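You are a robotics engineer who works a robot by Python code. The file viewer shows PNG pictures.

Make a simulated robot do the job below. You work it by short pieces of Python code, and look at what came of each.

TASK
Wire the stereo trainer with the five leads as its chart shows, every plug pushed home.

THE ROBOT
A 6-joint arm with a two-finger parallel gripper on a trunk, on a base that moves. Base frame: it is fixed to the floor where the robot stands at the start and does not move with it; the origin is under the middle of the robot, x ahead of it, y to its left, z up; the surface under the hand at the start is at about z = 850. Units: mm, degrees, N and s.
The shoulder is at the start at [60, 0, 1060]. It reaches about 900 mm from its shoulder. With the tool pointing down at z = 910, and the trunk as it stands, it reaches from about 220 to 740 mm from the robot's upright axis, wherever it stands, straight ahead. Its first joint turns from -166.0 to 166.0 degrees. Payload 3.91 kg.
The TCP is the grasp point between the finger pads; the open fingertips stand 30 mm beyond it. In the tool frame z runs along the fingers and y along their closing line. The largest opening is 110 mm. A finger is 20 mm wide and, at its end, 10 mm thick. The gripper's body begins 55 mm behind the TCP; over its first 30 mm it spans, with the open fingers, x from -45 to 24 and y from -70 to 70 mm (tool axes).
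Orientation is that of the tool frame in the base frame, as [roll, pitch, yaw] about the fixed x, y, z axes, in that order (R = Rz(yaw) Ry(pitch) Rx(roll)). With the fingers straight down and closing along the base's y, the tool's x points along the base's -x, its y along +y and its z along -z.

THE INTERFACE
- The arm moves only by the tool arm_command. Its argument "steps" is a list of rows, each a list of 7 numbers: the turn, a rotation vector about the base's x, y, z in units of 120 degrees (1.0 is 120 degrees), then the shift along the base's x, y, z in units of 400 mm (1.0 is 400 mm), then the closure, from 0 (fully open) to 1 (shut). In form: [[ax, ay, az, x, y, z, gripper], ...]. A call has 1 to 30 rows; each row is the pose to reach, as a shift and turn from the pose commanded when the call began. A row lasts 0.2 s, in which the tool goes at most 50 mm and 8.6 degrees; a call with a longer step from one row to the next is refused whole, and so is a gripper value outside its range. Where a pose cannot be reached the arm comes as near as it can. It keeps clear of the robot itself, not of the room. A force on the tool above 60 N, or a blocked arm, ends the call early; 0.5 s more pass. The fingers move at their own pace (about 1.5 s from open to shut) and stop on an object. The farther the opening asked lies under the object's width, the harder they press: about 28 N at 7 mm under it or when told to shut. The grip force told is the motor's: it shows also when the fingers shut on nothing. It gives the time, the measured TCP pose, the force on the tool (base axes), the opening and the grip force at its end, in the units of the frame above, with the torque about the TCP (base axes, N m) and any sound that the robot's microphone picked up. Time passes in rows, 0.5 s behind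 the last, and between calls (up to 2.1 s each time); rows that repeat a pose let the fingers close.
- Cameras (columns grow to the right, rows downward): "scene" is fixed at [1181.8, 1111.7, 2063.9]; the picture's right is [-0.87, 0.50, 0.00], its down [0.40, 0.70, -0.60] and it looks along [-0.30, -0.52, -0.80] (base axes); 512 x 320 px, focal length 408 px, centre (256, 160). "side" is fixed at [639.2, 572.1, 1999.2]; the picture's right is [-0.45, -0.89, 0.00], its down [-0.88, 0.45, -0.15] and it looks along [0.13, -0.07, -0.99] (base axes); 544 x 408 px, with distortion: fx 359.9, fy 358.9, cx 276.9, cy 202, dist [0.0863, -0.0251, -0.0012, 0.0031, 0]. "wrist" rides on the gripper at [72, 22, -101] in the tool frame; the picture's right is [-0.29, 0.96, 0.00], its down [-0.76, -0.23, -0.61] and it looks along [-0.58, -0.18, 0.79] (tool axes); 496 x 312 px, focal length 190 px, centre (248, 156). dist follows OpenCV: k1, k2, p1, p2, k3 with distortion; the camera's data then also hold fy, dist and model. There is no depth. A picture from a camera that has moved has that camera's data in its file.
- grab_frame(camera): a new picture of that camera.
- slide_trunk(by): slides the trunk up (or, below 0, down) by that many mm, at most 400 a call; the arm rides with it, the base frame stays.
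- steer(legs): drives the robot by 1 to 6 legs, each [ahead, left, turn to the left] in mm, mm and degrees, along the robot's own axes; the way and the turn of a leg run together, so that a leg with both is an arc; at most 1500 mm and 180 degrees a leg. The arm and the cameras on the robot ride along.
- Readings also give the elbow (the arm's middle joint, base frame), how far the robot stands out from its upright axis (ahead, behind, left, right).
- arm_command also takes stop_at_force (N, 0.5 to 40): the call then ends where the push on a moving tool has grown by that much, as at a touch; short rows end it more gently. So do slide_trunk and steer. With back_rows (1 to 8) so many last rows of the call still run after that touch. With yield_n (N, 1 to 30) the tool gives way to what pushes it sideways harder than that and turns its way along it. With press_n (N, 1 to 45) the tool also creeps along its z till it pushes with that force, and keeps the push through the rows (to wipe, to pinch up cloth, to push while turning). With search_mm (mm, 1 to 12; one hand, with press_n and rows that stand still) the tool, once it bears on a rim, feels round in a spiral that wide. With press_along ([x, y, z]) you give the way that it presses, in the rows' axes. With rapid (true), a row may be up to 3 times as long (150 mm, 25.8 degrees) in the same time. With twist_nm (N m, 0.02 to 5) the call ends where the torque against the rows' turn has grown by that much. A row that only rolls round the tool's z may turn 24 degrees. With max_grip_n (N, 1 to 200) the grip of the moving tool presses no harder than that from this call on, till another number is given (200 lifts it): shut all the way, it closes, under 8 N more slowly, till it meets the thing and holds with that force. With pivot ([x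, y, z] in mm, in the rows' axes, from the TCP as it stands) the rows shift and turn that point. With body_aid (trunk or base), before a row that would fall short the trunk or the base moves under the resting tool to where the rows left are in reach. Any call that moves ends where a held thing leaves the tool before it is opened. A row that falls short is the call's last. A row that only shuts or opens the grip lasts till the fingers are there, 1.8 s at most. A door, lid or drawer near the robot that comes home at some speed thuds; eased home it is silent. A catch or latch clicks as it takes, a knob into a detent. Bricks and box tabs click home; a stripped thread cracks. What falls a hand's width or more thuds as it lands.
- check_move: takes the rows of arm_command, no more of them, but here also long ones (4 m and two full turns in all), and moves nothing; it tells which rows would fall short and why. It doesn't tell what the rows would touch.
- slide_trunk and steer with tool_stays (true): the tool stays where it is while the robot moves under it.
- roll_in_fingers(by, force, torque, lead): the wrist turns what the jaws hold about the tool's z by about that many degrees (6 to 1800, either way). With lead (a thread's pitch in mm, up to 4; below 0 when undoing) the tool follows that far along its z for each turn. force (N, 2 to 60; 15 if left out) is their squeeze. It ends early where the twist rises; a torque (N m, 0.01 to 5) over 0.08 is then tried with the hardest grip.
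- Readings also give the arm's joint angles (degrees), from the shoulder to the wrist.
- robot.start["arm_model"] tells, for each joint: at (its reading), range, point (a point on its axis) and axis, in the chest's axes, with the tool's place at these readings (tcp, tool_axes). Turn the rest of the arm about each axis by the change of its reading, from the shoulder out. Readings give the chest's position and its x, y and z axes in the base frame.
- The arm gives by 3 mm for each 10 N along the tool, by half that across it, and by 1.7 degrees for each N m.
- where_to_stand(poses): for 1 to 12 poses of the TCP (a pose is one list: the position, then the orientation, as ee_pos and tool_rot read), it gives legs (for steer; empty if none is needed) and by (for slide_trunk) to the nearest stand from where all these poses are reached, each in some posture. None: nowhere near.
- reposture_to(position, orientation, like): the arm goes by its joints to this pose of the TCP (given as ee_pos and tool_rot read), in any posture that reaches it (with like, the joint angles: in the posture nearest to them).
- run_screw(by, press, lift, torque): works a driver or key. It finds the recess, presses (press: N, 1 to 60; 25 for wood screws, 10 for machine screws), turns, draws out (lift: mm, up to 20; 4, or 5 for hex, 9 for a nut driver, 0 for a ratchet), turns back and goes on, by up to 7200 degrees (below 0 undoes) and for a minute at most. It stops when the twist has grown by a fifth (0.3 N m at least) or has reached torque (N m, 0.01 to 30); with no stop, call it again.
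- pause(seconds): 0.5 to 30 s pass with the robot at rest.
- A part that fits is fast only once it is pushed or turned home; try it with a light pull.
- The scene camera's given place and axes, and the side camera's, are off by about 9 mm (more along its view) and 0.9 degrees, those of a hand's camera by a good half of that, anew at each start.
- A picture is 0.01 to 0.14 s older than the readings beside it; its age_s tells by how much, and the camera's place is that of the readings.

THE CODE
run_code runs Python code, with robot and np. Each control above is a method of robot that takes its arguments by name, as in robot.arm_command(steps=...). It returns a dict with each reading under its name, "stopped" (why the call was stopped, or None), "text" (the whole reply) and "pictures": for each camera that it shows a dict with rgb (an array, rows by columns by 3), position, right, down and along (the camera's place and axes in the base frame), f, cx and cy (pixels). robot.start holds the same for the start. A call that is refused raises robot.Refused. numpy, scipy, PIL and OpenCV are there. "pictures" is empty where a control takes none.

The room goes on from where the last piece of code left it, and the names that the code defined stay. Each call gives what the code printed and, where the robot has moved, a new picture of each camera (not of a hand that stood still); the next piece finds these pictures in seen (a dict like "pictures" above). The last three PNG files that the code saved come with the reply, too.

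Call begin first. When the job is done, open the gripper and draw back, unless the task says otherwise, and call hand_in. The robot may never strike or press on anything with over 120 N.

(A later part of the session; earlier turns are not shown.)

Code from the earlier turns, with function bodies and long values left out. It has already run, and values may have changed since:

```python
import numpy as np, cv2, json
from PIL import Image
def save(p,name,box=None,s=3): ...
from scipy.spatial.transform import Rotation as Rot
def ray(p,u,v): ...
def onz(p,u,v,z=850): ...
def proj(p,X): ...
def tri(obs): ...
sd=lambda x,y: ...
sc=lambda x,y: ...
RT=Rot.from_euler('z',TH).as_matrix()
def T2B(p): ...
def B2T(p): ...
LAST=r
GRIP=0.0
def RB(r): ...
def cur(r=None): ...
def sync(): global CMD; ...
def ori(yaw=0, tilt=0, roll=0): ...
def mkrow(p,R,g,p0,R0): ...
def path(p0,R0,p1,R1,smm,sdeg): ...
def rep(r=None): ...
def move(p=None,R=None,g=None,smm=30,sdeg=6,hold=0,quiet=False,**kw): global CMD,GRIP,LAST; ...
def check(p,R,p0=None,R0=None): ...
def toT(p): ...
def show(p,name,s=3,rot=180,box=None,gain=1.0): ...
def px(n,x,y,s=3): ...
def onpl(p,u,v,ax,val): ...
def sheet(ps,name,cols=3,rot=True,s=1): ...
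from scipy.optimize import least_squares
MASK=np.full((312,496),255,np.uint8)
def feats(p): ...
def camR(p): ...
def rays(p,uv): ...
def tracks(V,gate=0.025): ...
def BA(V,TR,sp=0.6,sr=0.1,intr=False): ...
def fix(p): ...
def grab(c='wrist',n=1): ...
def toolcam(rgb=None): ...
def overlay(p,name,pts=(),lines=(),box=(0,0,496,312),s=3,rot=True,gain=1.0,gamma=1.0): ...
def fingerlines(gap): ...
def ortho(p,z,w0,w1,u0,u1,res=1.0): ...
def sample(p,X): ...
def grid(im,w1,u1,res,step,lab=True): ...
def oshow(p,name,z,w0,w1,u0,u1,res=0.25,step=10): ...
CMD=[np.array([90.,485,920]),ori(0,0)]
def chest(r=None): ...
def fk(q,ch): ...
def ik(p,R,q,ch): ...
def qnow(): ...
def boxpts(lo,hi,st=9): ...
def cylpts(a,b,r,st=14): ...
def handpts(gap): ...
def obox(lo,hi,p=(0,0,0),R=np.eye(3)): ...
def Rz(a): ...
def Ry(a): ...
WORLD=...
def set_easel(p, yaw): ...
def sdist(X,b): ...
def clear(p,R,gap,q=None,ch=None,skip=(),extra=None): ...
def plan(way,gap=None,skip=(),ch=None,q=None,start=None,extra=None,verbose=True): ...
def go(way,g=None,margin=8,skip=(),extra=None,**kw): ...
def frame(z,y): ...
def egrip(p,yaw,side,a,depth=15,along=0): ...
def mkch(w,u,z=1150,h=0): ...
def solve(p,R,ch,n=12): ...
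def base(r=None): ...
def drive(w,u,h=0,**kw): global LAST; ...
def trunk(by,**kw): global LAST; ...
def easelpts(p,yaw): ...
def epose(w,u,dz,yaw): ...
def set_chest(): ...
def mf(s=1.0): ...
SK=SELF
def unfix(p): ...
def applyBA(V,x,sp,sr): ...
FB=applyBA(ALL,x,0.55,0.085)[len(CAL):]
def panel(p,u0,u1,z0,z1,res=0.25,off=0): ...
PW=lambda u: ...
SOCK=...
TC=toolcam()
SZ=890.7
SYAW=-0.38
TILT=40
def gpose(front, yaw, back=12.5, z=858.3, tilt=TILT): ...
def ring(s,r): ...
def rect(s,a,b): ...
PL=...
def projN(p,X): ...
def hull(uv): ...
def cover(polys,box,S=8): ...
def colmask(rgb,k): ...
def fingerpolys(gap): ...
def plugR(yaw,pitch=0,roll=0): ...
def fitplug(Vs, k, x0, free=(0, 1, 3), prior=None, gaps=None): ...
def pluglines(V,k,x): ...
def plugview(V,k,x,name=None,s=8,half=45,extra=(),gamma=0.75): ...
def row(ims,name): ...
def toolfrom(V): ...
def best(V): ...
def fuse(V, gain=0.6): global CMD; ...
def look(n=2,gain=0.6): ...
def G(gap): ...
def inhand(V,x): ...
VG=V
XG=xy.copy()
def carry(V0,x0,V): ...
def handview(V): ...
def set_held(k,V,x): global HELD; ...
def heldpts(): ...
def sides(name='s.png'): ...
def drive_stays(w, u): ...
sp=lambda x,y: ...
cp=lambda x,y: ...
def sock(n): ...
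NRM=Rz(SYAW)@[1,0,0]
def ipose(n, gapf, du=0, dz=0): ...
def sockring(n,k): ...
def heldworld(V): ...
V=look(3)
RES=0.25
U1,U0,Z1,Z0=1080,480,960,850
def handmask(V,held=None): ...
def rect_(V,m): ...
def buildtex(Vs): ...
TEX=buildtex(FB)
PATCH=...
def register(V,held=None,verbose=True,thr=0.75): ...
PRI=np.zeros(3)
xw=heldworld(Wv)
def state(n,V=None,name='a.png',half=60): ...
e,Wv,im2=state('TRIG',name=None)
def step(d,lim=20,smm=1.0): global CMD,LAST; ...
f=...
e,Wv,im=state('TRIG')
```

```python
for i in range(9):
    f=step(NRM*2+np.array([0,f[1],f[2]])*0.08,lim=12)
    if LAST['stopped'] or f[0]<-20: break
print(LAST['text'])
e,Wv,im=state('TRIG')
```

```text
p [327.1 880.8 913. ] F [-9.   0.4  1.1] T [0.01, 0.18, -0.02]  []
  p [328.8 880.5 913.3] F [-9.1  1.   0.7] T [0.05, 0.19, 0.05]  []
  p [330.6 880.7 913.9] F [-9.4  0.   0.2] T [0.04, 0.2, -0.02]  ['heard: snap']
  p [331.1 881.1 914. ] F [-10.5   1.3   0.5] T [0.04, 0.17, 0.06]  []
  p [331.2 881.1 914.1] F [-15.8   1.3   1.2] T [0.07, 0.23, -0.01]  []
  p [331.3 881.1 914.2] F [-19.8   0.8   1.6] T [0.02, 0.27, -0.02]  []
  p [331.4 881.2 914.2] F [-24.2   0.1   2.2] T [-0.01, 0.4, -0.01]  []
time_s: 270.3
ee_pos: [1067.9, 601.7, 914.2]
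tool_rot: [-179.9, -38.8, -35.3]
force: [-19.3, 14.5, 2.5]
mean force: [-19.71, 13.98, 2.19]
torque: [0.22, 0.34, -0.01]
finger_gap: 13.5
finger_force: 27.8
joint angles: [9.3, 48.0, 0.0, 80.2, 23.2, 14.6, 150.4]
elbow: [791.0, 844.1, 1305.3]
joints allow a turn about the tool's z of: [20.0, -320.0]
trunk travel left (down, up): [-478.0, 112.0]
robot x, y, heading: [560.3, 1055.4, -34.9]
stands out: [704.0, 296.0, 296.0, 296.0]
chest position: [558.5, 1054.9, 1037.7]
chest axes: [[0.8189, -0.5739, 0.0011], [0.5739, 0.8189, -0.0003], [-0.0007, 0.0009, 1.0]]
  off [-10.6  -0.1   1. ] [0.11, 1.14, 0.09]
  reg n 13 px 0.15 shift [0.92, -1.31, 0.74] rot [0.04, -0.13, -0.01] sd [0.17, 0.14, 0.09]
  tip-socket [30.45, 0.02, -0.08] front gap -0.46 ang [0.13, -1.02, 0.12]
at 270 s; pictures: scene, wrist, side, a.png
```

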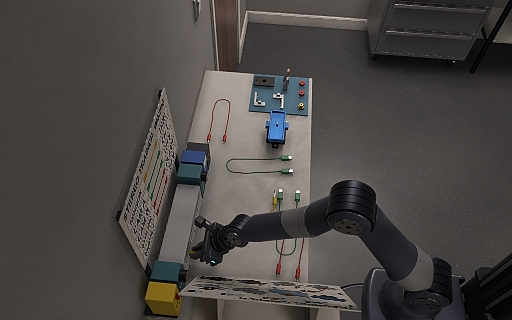

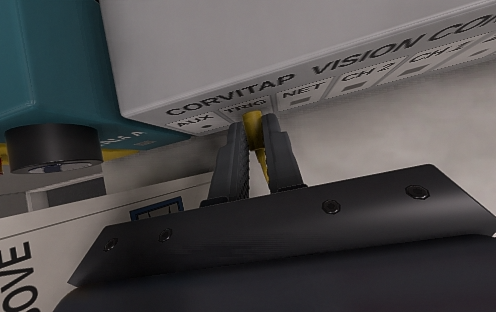

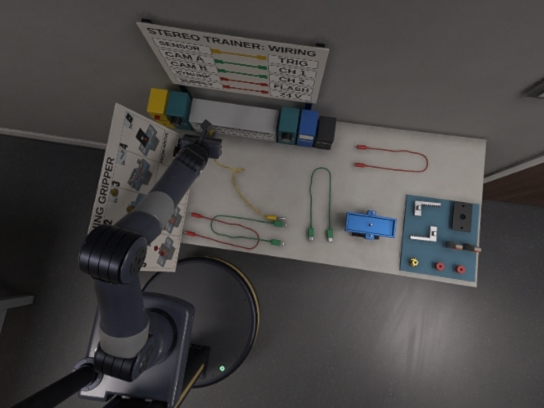

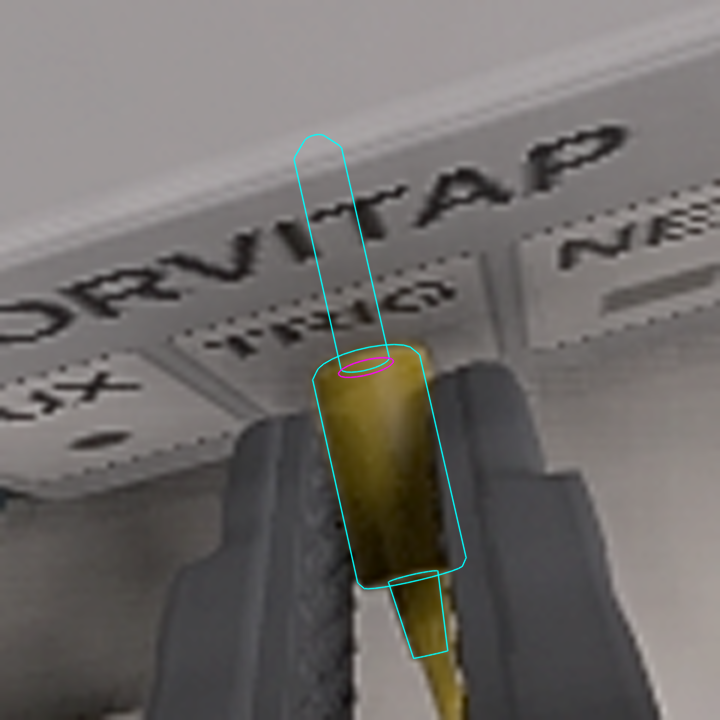

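```python
def release(k,back=True):
    f=mf(0.5)[0]
    for i in range(4):
        if f[0]>-2.5: break
        f=step(NRM*(f[0]+1.0)*0.36+np.array([0,f[1],f[2]])*0.1,lim=40,smm=2)
    move(g=G(PL[k]['w']+7),hold=3,quiet=True)
    V=look(2,gain=0.8)
    move(CMD[0]+[-6,0,18],smm=6,quiet=True); move(CMD[0]+[-22,0,25],smm=10,hold=1)
    return V
def seated(n,k,V=None,name='a.png',half=50):
    V=V or look(3); Wv=register(V); x0=np.r_[sock(n),SYAW,0,0]
    x,c=fitplug([Wv],k,x0,free=(0,1)); print('  seat',n,'gap',round(float((sock(n)-x[:3])@NRM),2),'du',round(x[1]-x0[1],2),'cost',round(c,1))
    return plugview(Wv,k,x0,name,half=half,s=int(720/2/half))
V=release('y')
a=seated('TRIG','y',V,None); b=seated('TRIG','y',None,None); row([a,b],'a.png'); sides('b.png');
```

```text
p [331.3 881.2 913.8] F [-5.6  0.3 -1.5] T [-0.03, 0.26, 0.01]  []
  p [331.2 881.2 913.5] F [-2.4  0.3  0. ] T [0.05, 0.14, 0.0]  []
  off [-0.5 -1.5 -0.1] [-0.03, 0.33, -0.05]
t 277.3 p [304.3 880.1 957.2] z [0.639, -0.006, -0.769] y [-0.008, -1.0, 0.001] F [-0.4 -0.4  0.2] gap 21.6 0.0 q [9.9, 39.7, 0.0, 86.4, 23.0, 15.7, 150.4] stop None {}
  reg n 14 px 0.09 shift [1.33, 0.37, 1.45] rot [0.05, -0.12, 0.05] sd [0.17, 0.13, 0.09]
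  seat TRIG gap -0.49 du -0.26 cost 5.7
  off [-0.1 -0.6  1.5] [-0.04, 0.04, -0.06]
  reg n 19 px 0.11 shift [0.13, -0.04, 0.53] rot [0.06, -0.15, 0.11] sd [0.25, 0.18, 0.15]
  seat TRIG gap -0.13 du -0.34 cost 3.0
at 277 s; pictures: scene, wrist, side, a.png, b.png
```

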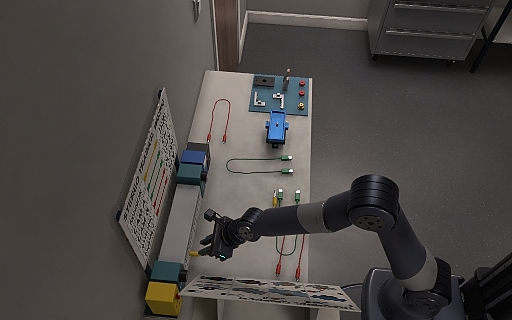

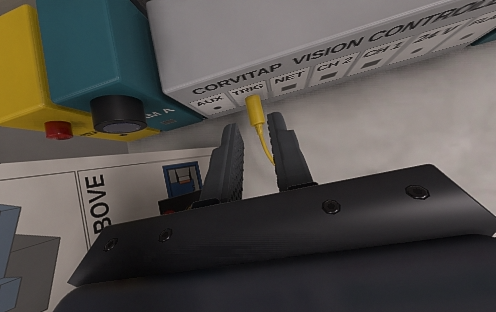

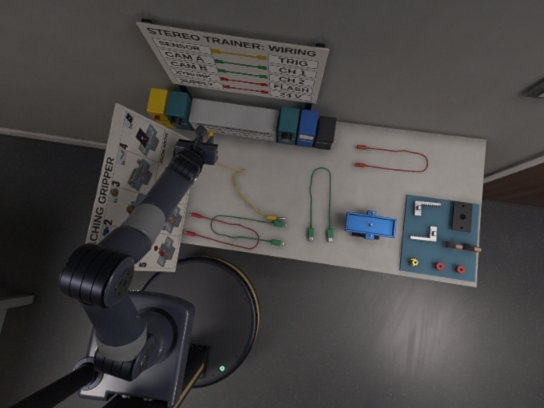

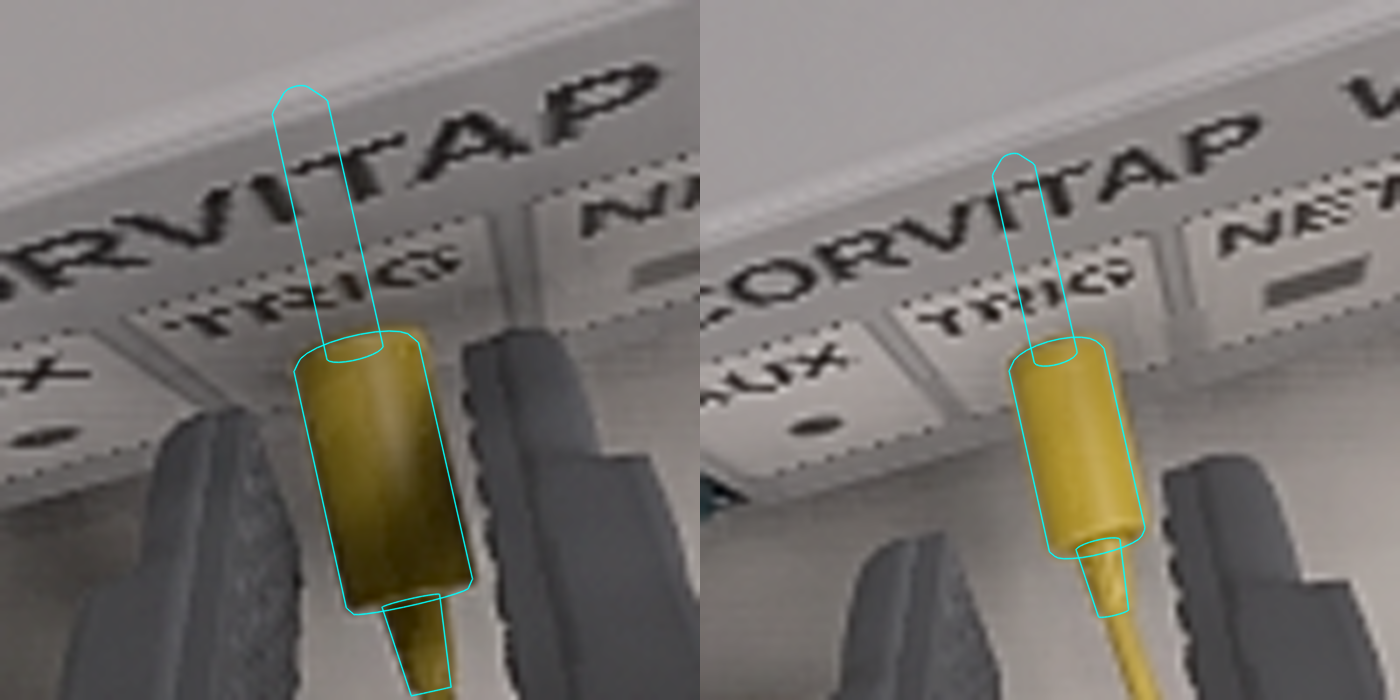

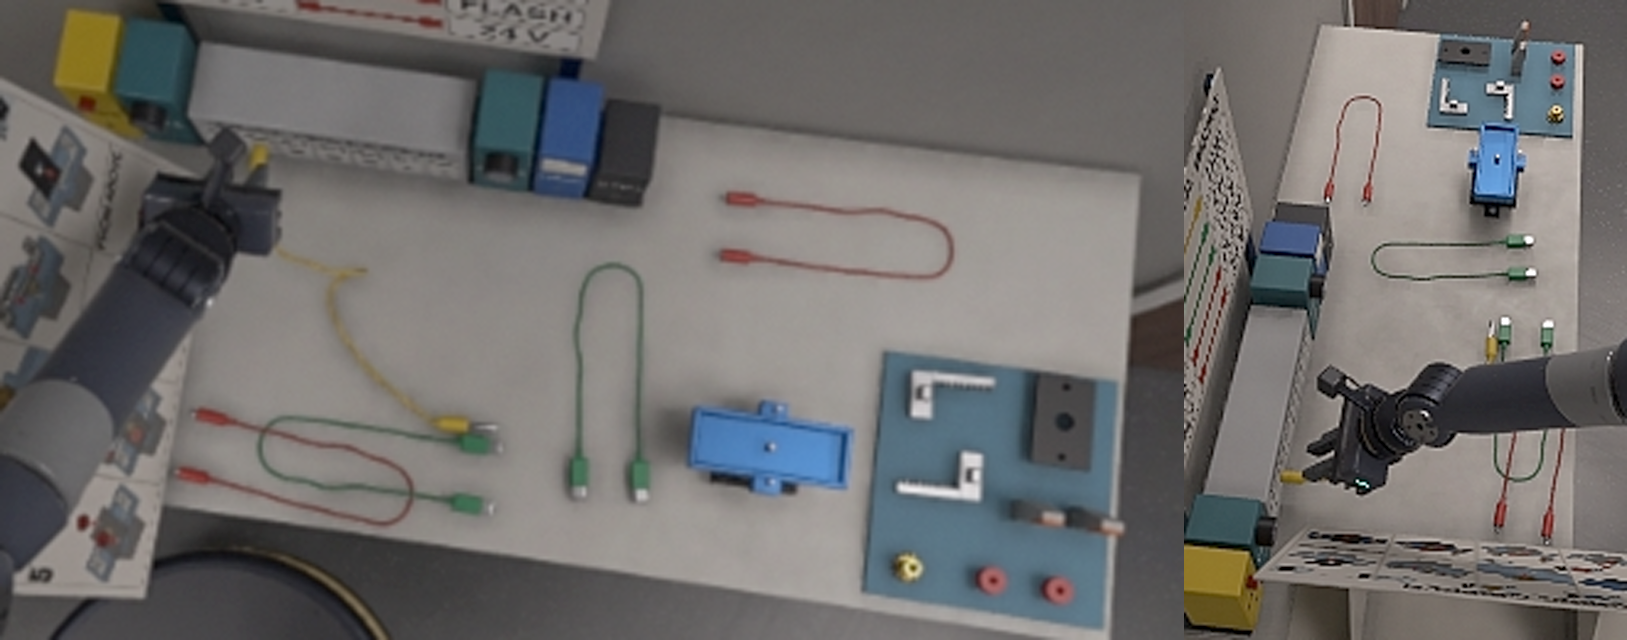

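```python
def addplug(n): c=sock(n); WORLD['p'+n]=obox(c+[-42,-8,-7],c+[0,8,7])
addplug('TRIG')
def hover(k,x,h=45,gap=None,via=(),tilt=TILT,margin=8,back=11):
    p,R=gpose(x[:2],x[3],back=back,tilt=tilt)
    go(list(via)+[(p+[0,0,h],R)],g=G(gap or PL[k]['w']+18),skip=SK,hold=2,margin=margin)
    V=look(); x,c=fitplug([V],k,[x[0],x[1],850+PL[k]['h'],x[3]]); print('  plug',x,round(c,1))
    row([plugview(V,k,x),cv2.resize(V['rgb'],(1145,720),interpolation=cv2.INTER_CUBIC)],'a.png'); return x
def grasp(k,x,back=11,z=857.8,clr=5,lift=25,tilt=TILT,dy=0):
    global VG,XG
    p,R=gpose(x[:2],x[3],back=back,z=z,tilt=tilt)
    go([(p+[0,0,19],R)],g=G(PL[k]['w']+clr+4),skip=SK,hold=2,smm=10,margin=4)
    V=look(); x,c=fitplug([V],k,x); print('  plug',x,round(c,1))
    p,R=gpose(x[:2],x[3],back=back,z=z,tilt=tilt); p=p+R[:,1]*(0.5+dy)
    move(p+[0,0,12],R,g=G(PL[k]['w']+clr),smm=6,hold=2,quiet=True)
    r=move(p,R,smm=2,hold=2,stop_at_force=5)
    if r['stopped']: plugview(look(gain=0),k,x,'a.png'); raise RuntimeError('touched on the way down')
    V0=look(gain=0); a=plugview(V0,k,x,s=6)
    move(g=1.0,hold=6)
    VG=look(gain=0); XG=x.copy(); XG[3]=np.degrees(np.arctan2(VG['pose'][1][1,2],VG['pose'][1][0,2]))
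    zs=[V0['pose'][0][2],VG['pose'][0][2],CMD[0][2]]; XG[2]=850+PL[k]['h']+VG['pose'][0][2]-np.mean(zs); print('  z',np.array(zs))
    xh=set_held(k,VG,XG); b=plugview(handview(VG),k,xh,s=6)
    move(CMD[0]+[0,0,lift],smm=5,hold=1); V=look(); row([a,b,plugview(handview(V),k,xh,s=6)],'a.png')
go([([230,800,1080],ori(30,35,180)),([220,760,1120],ori(80,25,180))],skip=SK)
drive(-335,380); set_chest()
x=hover('r',[385.5,409.3,856,90.5],via=[([300,330,1050],ori(90,35,180))])
```

```text
plan: clear [('fingers', 'ctrl', 37), ('fingers', 'pTRIG', 44), ('body', 'eg0', 50)] limit 14 err 0.0 q [ 30.4  43.7  43.8  23.8 100.7  72.3]
t 281.4 p [ 219.7  760.1 1118.8] z [0.073, 0.421, -0.904] y [0.985, -0.172, -0.0] F [ 0.3  1.1 -0.1] gap 21.6 0.1 q [30.4, 43.6, 0.0, 44.3, 24.0, 100.5, 72.2] stop None {}
base [-336.5  387.8    0.2] None
t 284.7 p [ 227.   187.7 1120. ] z [0.076, 0.419, -0.905] y [0.984, -0.176, 0.002] F [ 0.2 -0.6  0.6] gap 21.6 0.1 q [30.3, 43.6, 0.0, 44.3, 24.1, 100.5, 72.3] stop None {}
plan: clear [('body', 'wall', 13), ('wj', 'wall', 27), ('fore', 'wall', 28)] limit 15 err 0.3 q [11.8 76.7 19.6 38.9 93.1 76.4]
t 288.4 p [385.6 378.3 924.2] z [-0.012, 0.644, -0.765] y [1.0, 0.014, -0.004] F [-0.3  0.8  0.7] gap 30.4 0.0 q [11.9, 76.7, 0.0, 19.6, 38.9, 93.4, 76.2] stop None {'mean force': [0.33, 0.1, -0.26]}
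  off [-0.  -0.3 -1.4] [0.09, 0.24, 0.23]
  plug [385.1 408.4 856.   91.4   0.    0. ] 2.2
at 288 s; pictures: scene, wrist, side, a.png
```

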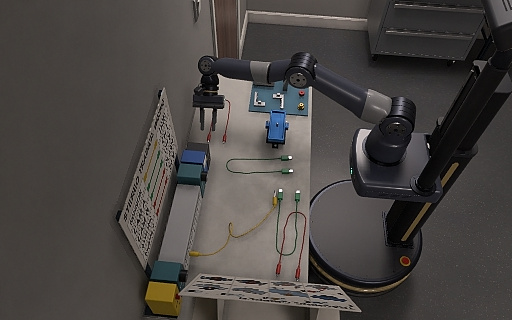

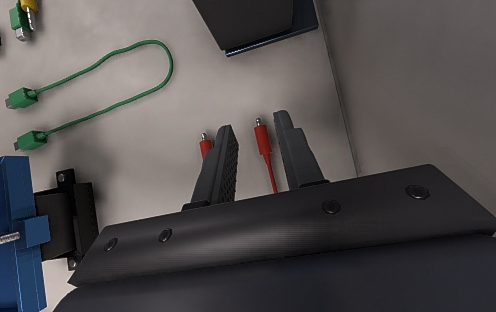

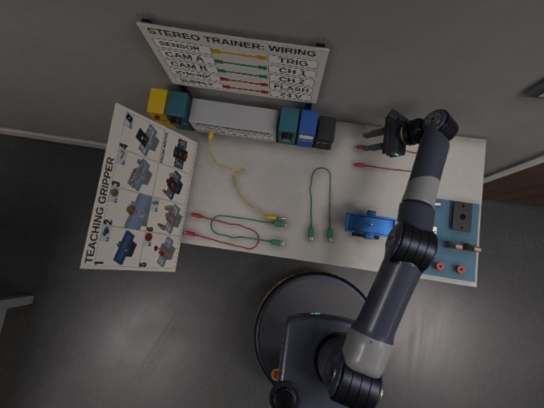

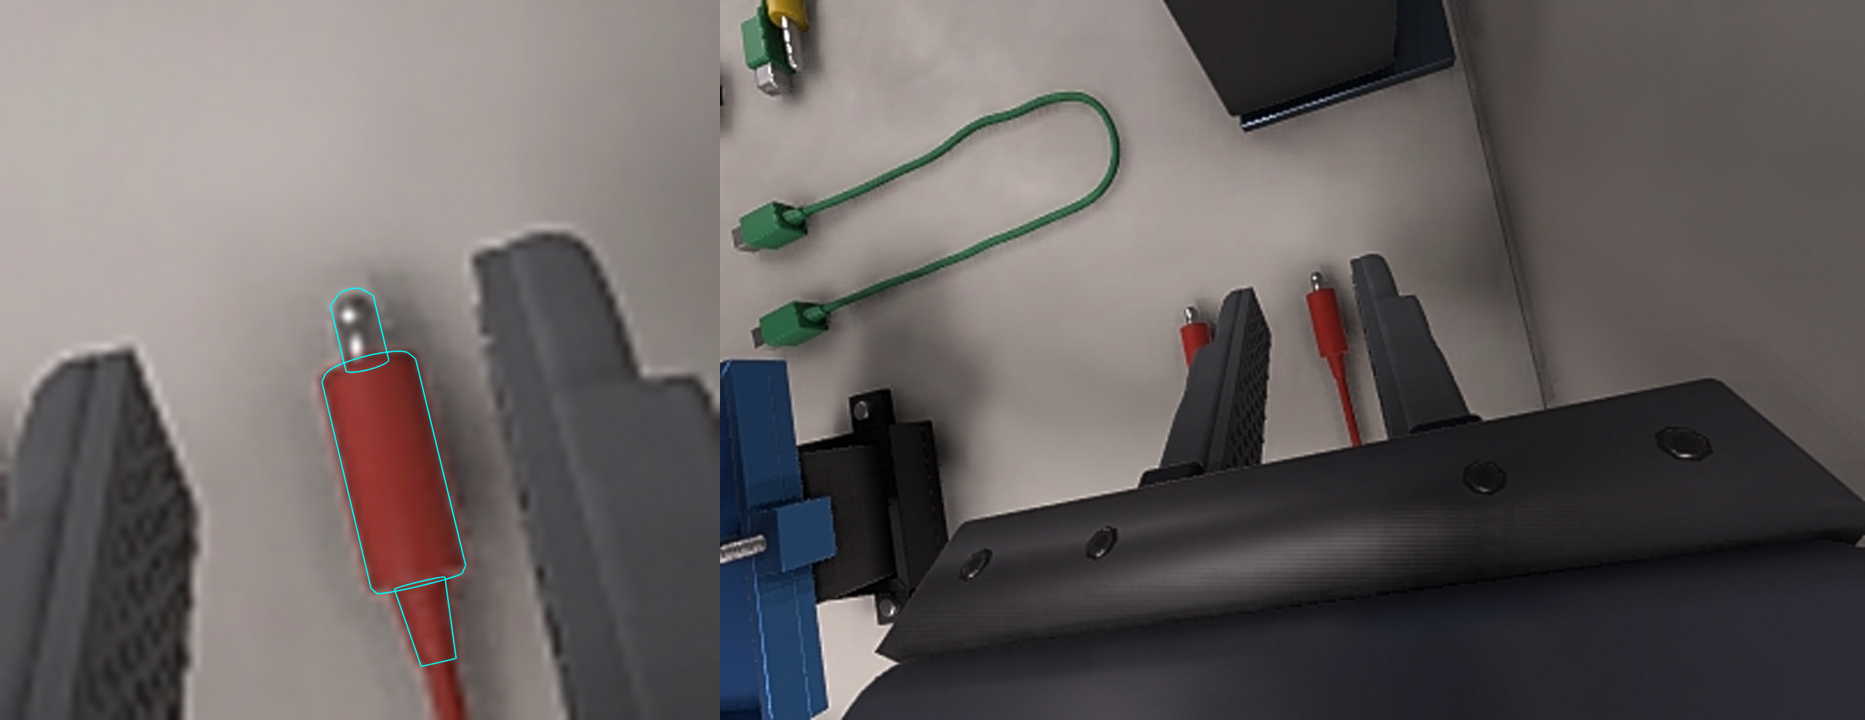

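```python
grasp('r',x,back=10.5,z=857.9)
```

```text
plan: clear [('body', 'wall', 12), ('fingers', 'table', 20), ('wj', 'wall', 25)] limit 17 err 0.1 q [11.8 79.2 19.  38.7 92.2 74.4]
t 289.4 p [385.2 380.  900.9] z [-0.012, 0.645, -0.764] y [1.0, 0.02, 0.001] F [ 1.  -0.4  0.1] gap 21.4 0.2 q [11.8, 78.8, 0.0, 19.8, 38.9, 91.6, 74.3] stop None {'mean force': [0.35, 0.45, -0.07]}
  off [0.5 2.2 0.9] [0.17, -0.08, -0.24]
  plug [384.4 409.7 856.   91.8   0.    0. ] 5.8
t 292.1 p [385.3 380.6 880.6] z [-0.019, 0.643, -0.766] y [1.0, 0.03, 0.0] F [-0.4  0.9 -0.8] gap 17.3 0.1 q [11.9, 80.7, 0.0, 19.4, 38.8, 90.9, 72.9] stop None {'mean force': [0.05, -0.02, 0.01]}
  off [-0.3  0.   0.2] [0.06, -0.03, -0.04]
t 293.9 p [385.3 380.6 880.7] z [-0.021, 0.644, -0.765] y [1.0, 0.031, -0.001] F [-0.4 -0.   0.2] gap 11.6 28.1 q [11.9, 80.8, 0.0, 19.3, 38.7, 91.0, 73.0] stop None {'mean force': [0.0, -0.1, 0.03]}
  off [-0.3  0.   0.3] [0.11, 0.04, -0.01]
  z [881.  881.1 880.9]
held [ 30.    1.1 -25.1   0.    0.    0. ] 2.0
t 295.2 p [385.2 379.5 904.9] z [-0.019, 0.644, -0.765] y [1.0, 0.03, 0.0] F [ 0.4 -0.2  0.9] gap 11.6 28.2 q [11.9, 78.8, 0.0, 19.0, 38.8, 92.7, 74.4] stop None {}
  off [-0.2 -0.4 -0.4] [0.13, 0.03, -0.04]
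at 295 s; pictures: scene, wrist, side, a.png
```

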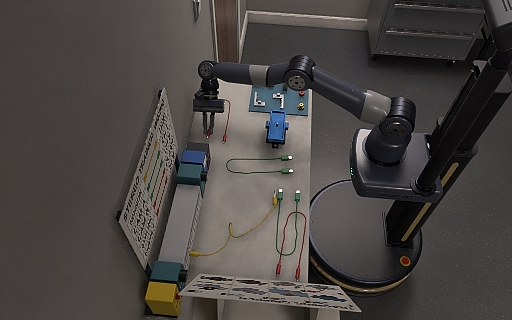

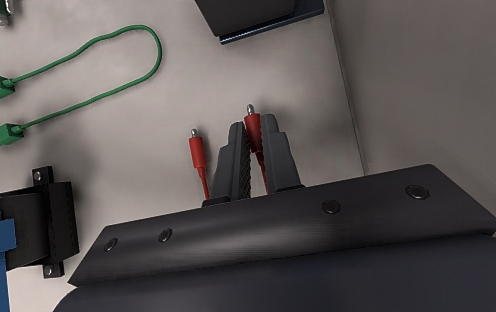

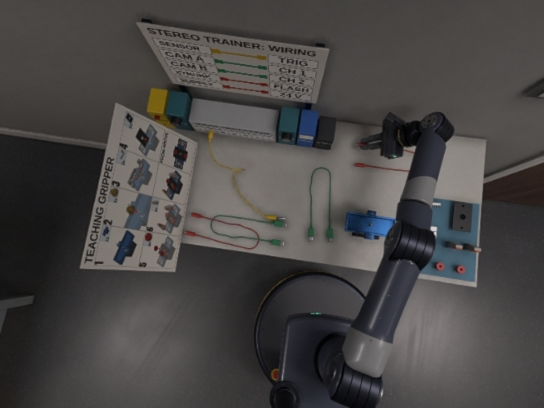

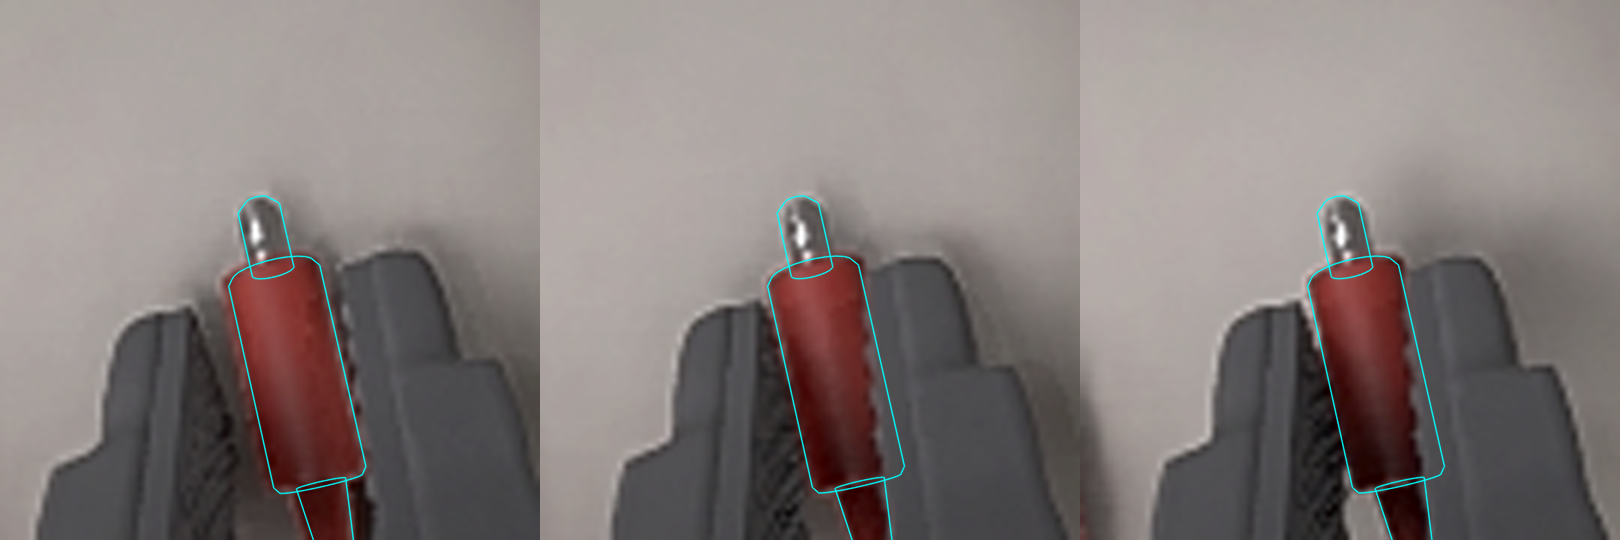

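```python
EZ=0.4; EU=-0.1
def approach(n,via=(),margin=3):
    k=HELD['k']; p,R=ipose(n,PL[k]['L']+8,du=1.0,dz=-0.8)
    go(list(via)+[(p+[-12,0,35],R),(p,R)],skip=SK,extra=heldpts(),smm=14,sdeg=3.5,hold=2,margin=margin)
    V=look(2); R2=ipose(n,0)[1]
    e,Wv,a=state(n,V,None)
    d=Wv['pose'][0]-CMD[0]   # true pose less my commanded one
    move(CMD[0]+Rz(SYAW)@[-3-e[0],EU-e[1],EZ-e[2]],R2,smm=2,hold=2,quiet=True)
    e,Wv,b=state(n,None,None); row([a,b],'a.png'); return e
go([([370,385,990],ori(90,40,180)),([280,440,1010],ori(55,40,180))],skip=SK,extra=heldpts(),smm=14,sdeg=3.5)
drive_stays(-340,660)
e=approach('SUPPLY',via=[([270,510,1000],ori(10,40,180))])
sides('b.png');
```

```text
plan: clear [('body', 'wall', 15), ('wj', 'wall', 28), ('fore', 'wall', 29)] limit 18 err 0.2 q [ 6.5 37.4 79.3 45.9 52.  92.6]
t 299.7 p [ 279.2  440.2 1011. ] z [0.363, 0.529, -0.767] y [0.822, -0.569, -0.004] F [-1.4 -0.9  0.2] gap 11.6 27.6 q [6.7, 37.5, 0.0, 79.1, 45.9, 52.5, 92.4] stop None {}
drive check 37.100519531860755 0.21051595903603518 165.89187784128876 [34.  52.2 52.9 41.1 77.9 80.7]
base [-337.2  661.8   -0.3] None
t 305.6 p [ 278.4  438.5 1011. ] z [0.367, 0.518, -0.773] y [0.816, -0.578, -0.0] F [-0.5 -0.3 -0.5] gap 11.6 28.2 q [34.1, 51.8, 0.0, 53.5, 40.7, 77.7, 80.6] stop None {}
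plan: clear [('held', 'supply', 7), ('fingers', 'supply', 20), ('fingers', 'strobe', 27)] limit 41 err 0.3 q [ 16.6  46.4  83.4  43.4  15.4 124.8]
t 311.3 p [314.8 522.8 911.2] z [0.645, -0.004, -0.764] y [-0.005, -1.0, 0.001] F [ 0.1 -0.2  0.2] gap 11.6 27.7 q [16.7, 46.5, 0.0, 83.7, 45.3, 15.2, 122.7] stop None {'mean force': [0.17, -0.11, -0.25]}
  off [ 0.5  0.4 -2.2] [-0.07, -0.17, 0.15]
  reg n 7 px 0.06 shift [0.39, -2.25, 2.39] rot [-0.07, -0.06, -0.06] sd [0.27, 0.15, 0.28]
  tip-socket [-7.04, -0.8, -0.44] front gap 16.54 ang [0.09, 0.23, -0.14]
  off [ 0.3 -0.5 -1. ] [-0.08, -0.2, 0.14]
  reg n 5 px 0.04 shift [1.17, -1.34, 2.08] rot [0.02, -0.02, 0.0] sd [0.28, 0.24, 0.3]
  tip-socket [-2.14, 0.23, -0.01] front gap 11.64 ang [0.14, 0.21, -0.05]
at 313 s; pictures: scene, wrist, side, a.png, b.png
```

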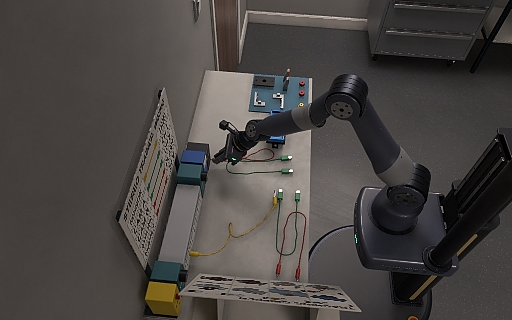

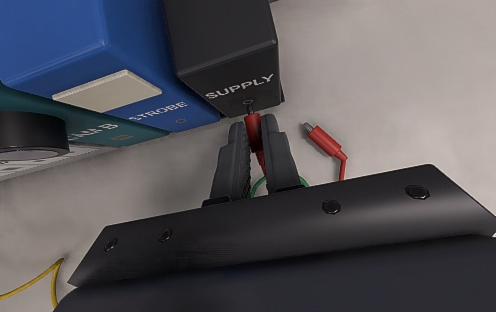

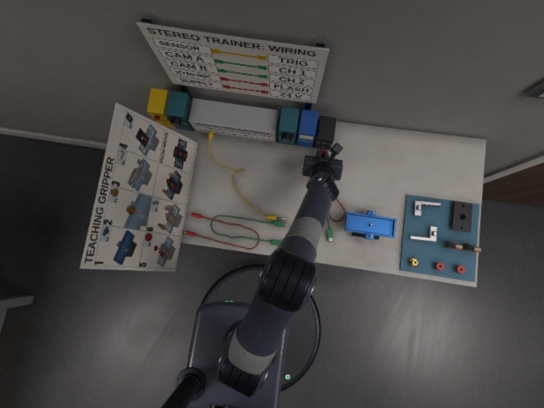

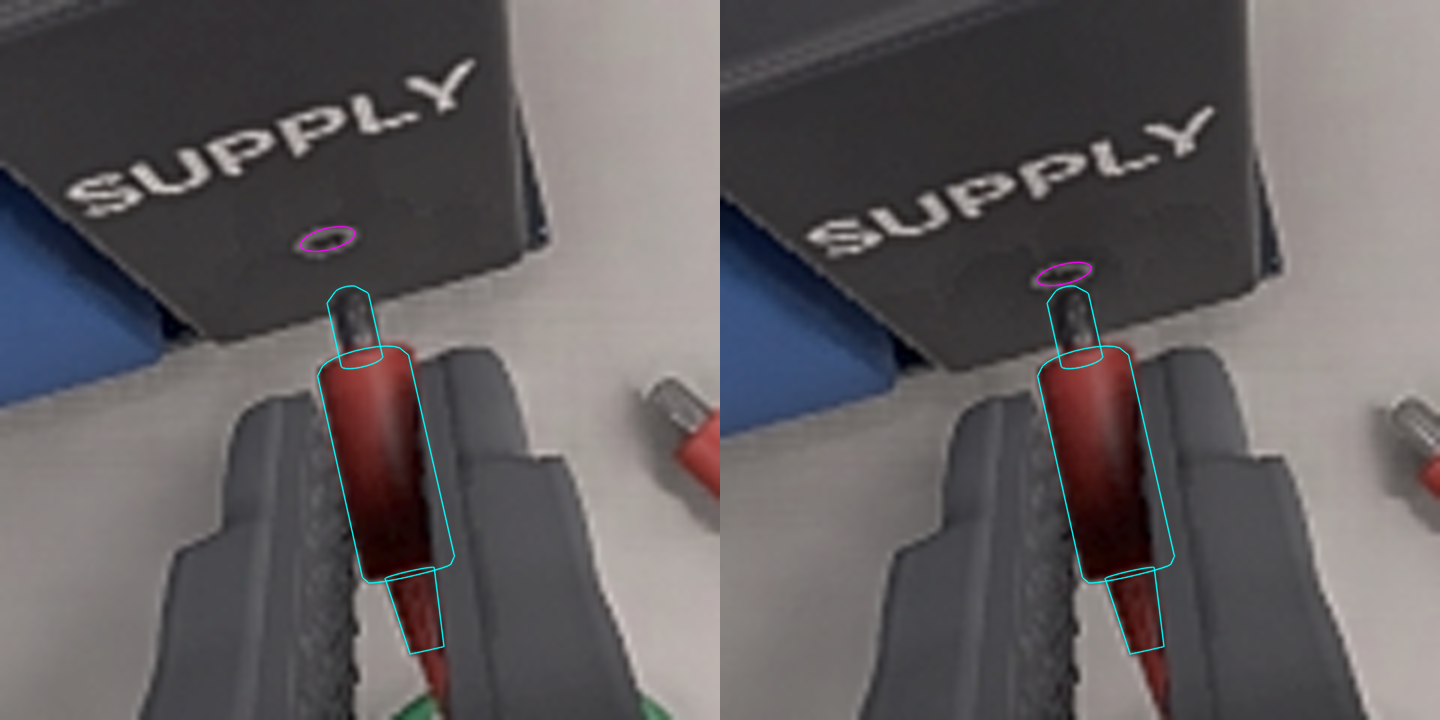

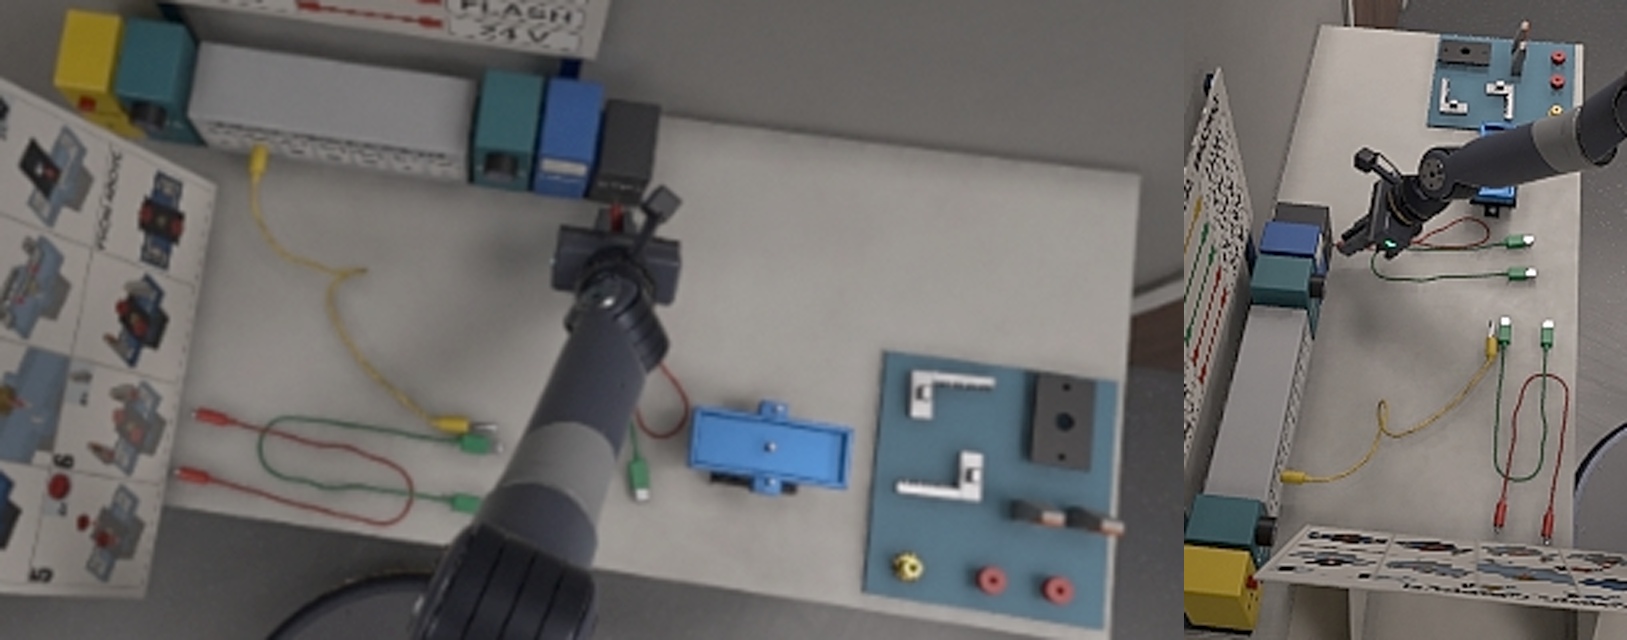

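```python
def insert(n,e,fmax=18,st=1.5):
    k=HELD['k']; L=PL[k]['L']; p0=cur()[0].copy(); p0=(p0+CMD[0])/2; snap=False
    f=step(Rz(SYAW)@[-e[0]-0.5,0.7*(EU-e[1]),0.7*(EZ-e[2])],lim=8)
    for i in range(40):
        f=step(NRM*(st if k!='y' or f[0]<-10 else 2.5)+np.clip(np.array([0,f[1],f[2]])*0.1,-0.5,0.5),lim=12)
        snap|='snap' in LAST['text'] or 'click' in LAST['text']
        depth=e[0]+(cur()[0]-p0)@NRM
        if LAST['stopped'] or f[0]<-fmax: break
        if f[0]<-7 and depth<2.0: print('  on the rim?',depth); break
    print('  snap',snap,'depth',round(depth,1),'of',L)
    e2,Wv,im=state(n); return snap,e2
snap,e2=insert('SUPPLY',e)
```

```text
p [319.8 523.  915.7] F [-0.   0.1 -0.2] T [-0.05, 0.02, -0.01]  []
  p [322.  523.6 914.4] F [-0.2  0.1 -0.3] T [0.05, 0.17, 0.01]  []
  p [322.8 522.8 913.8] F [-1.3  1.8 -0.9] T [0.04, 0.05, 0.08]  []
  p [324.3 522.8 914.7] F [-2.8  0.7 -1.2] T [0.01, 0.07, 0.05]  []
  p [323.6 522.9 913.9] F [-4.7 -0.  -0.7] T [0.05, 0.16, -0.02]  []
  p [325.  522.9 914.1] F [-5.5 -0.1 -0.8] T [-0.01, 0.15, 0.02]  []
  p [325.7 522.7 914.1] F [-7.3  1.5  0.6] T [0.07, 0.14, 0.05]  []
  p [326.8 522.8 914.7] F [-9.8 -0.7  0.5] T [-0.03, 0.24, -0.02]  []
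  p [329.5 523.  914.2] F [-9.3  0.5  0. ] T [0.03, 0.19, 0.03]  []
  p [329.5 521.8 915.3] F [-9.  -0.7 -0.1] T [-0.04, 0.25, -0.06]  ['heard: snap']
  p [331.  522.4 914.7] F [-11.4  -1.2   0.2] T [-0.04, 0.21, -0.05]  []
  p [331.  522.4 914.7] F [-13.4  -1.4   0.3] T [-0.0, 0.28, -0.07]  []
  p [331.2 522.3 914.8] F [-18.3   0.    1. ] T [-0.02, 0.31, -0.06]  []
  snap True depth 10.9 of 9.5
  off [-6.4 -0.3  0.6] [-0.02, 0.65, 0.3]
register: too few 0
  tip-socket [9.29, 1.62, -1.05] front gap 0.21 ang [0.3, -0.65, -0.03]
at 328 s; pictures: scene, wrist, side, a.png
```

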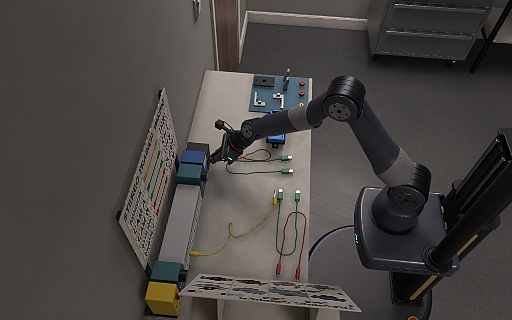

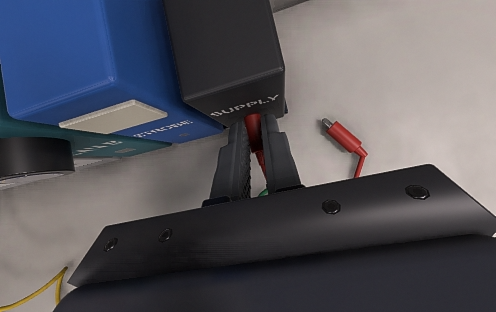

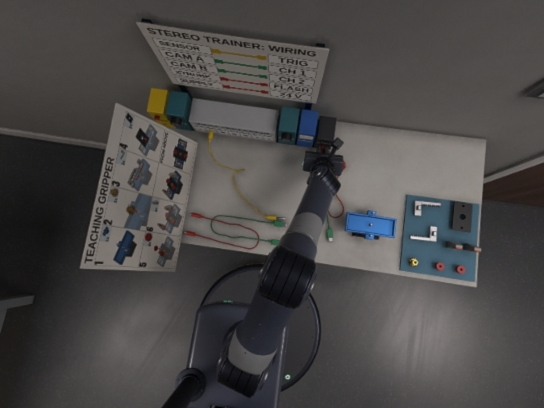

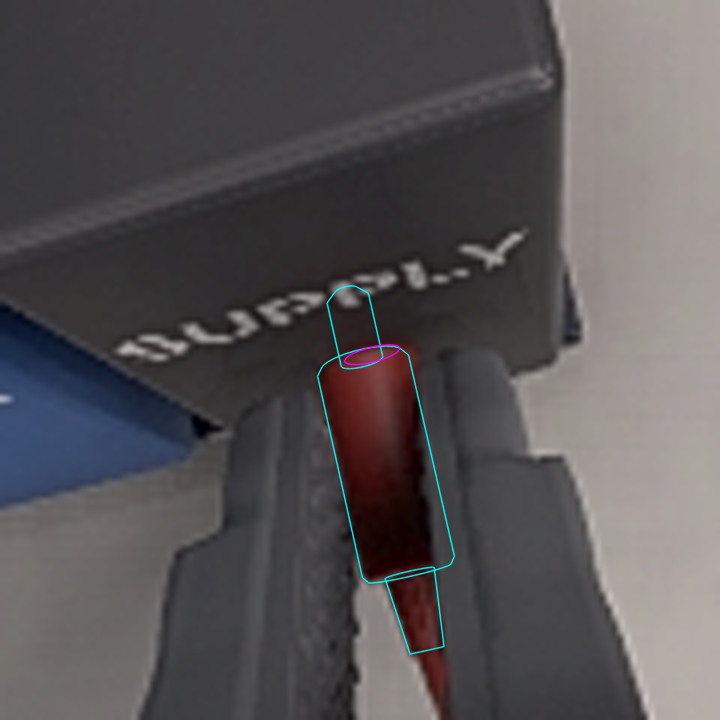

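```python
V=release('r'); addplug('SUPPLY')
V=look(3); seated('SUPPLY','r',V,'b.png')
oshow(V,'a.png',856,200,400,380,600,0.2)
sides('c.png');
```

```text
p [330.9 522.5 914.4] F [-2.9 -0.1 -0.9] T [-0.01, 0.09, 0.0]  []
  p [330.8 522.4 914.3] F [-3.1  0.5  0.9] T [0.0, 0.05, 0.0]  []
  p [330.8 522.5 914.3] F [-0.1 -2.2 -0.8] T [-0.04, 0.01, -0.09]  []
  off [1.8 0.3 0.8] [-0.2, -0.18, -0.02]
t 336.0 p [302.6 522.3 959. ] z [0.645, -0.007, -0.764] y [-0.007, -1.0, 0.003] F [0.2 0.5 1.2] gap 19.8 0.1 q [16.9, 40.3, 0.0, 85.2, 35.2, 18.7, 133.1] stop None {}
  off [-0.6 -0.7  1.4] [0.03, -0.05, -0.0]
  reg n 8 px 0.06 shift [0.36, -0.51, 0.1] rot [-0.0, -0.01, -0.03] sd [0.37, 0.19, 0.41]
  seat SUPPLY gap -1.38 du 0.24 cost 11.7
at 336 s; pictures: scene, wrist, side, b.png, a.png, c.png
```

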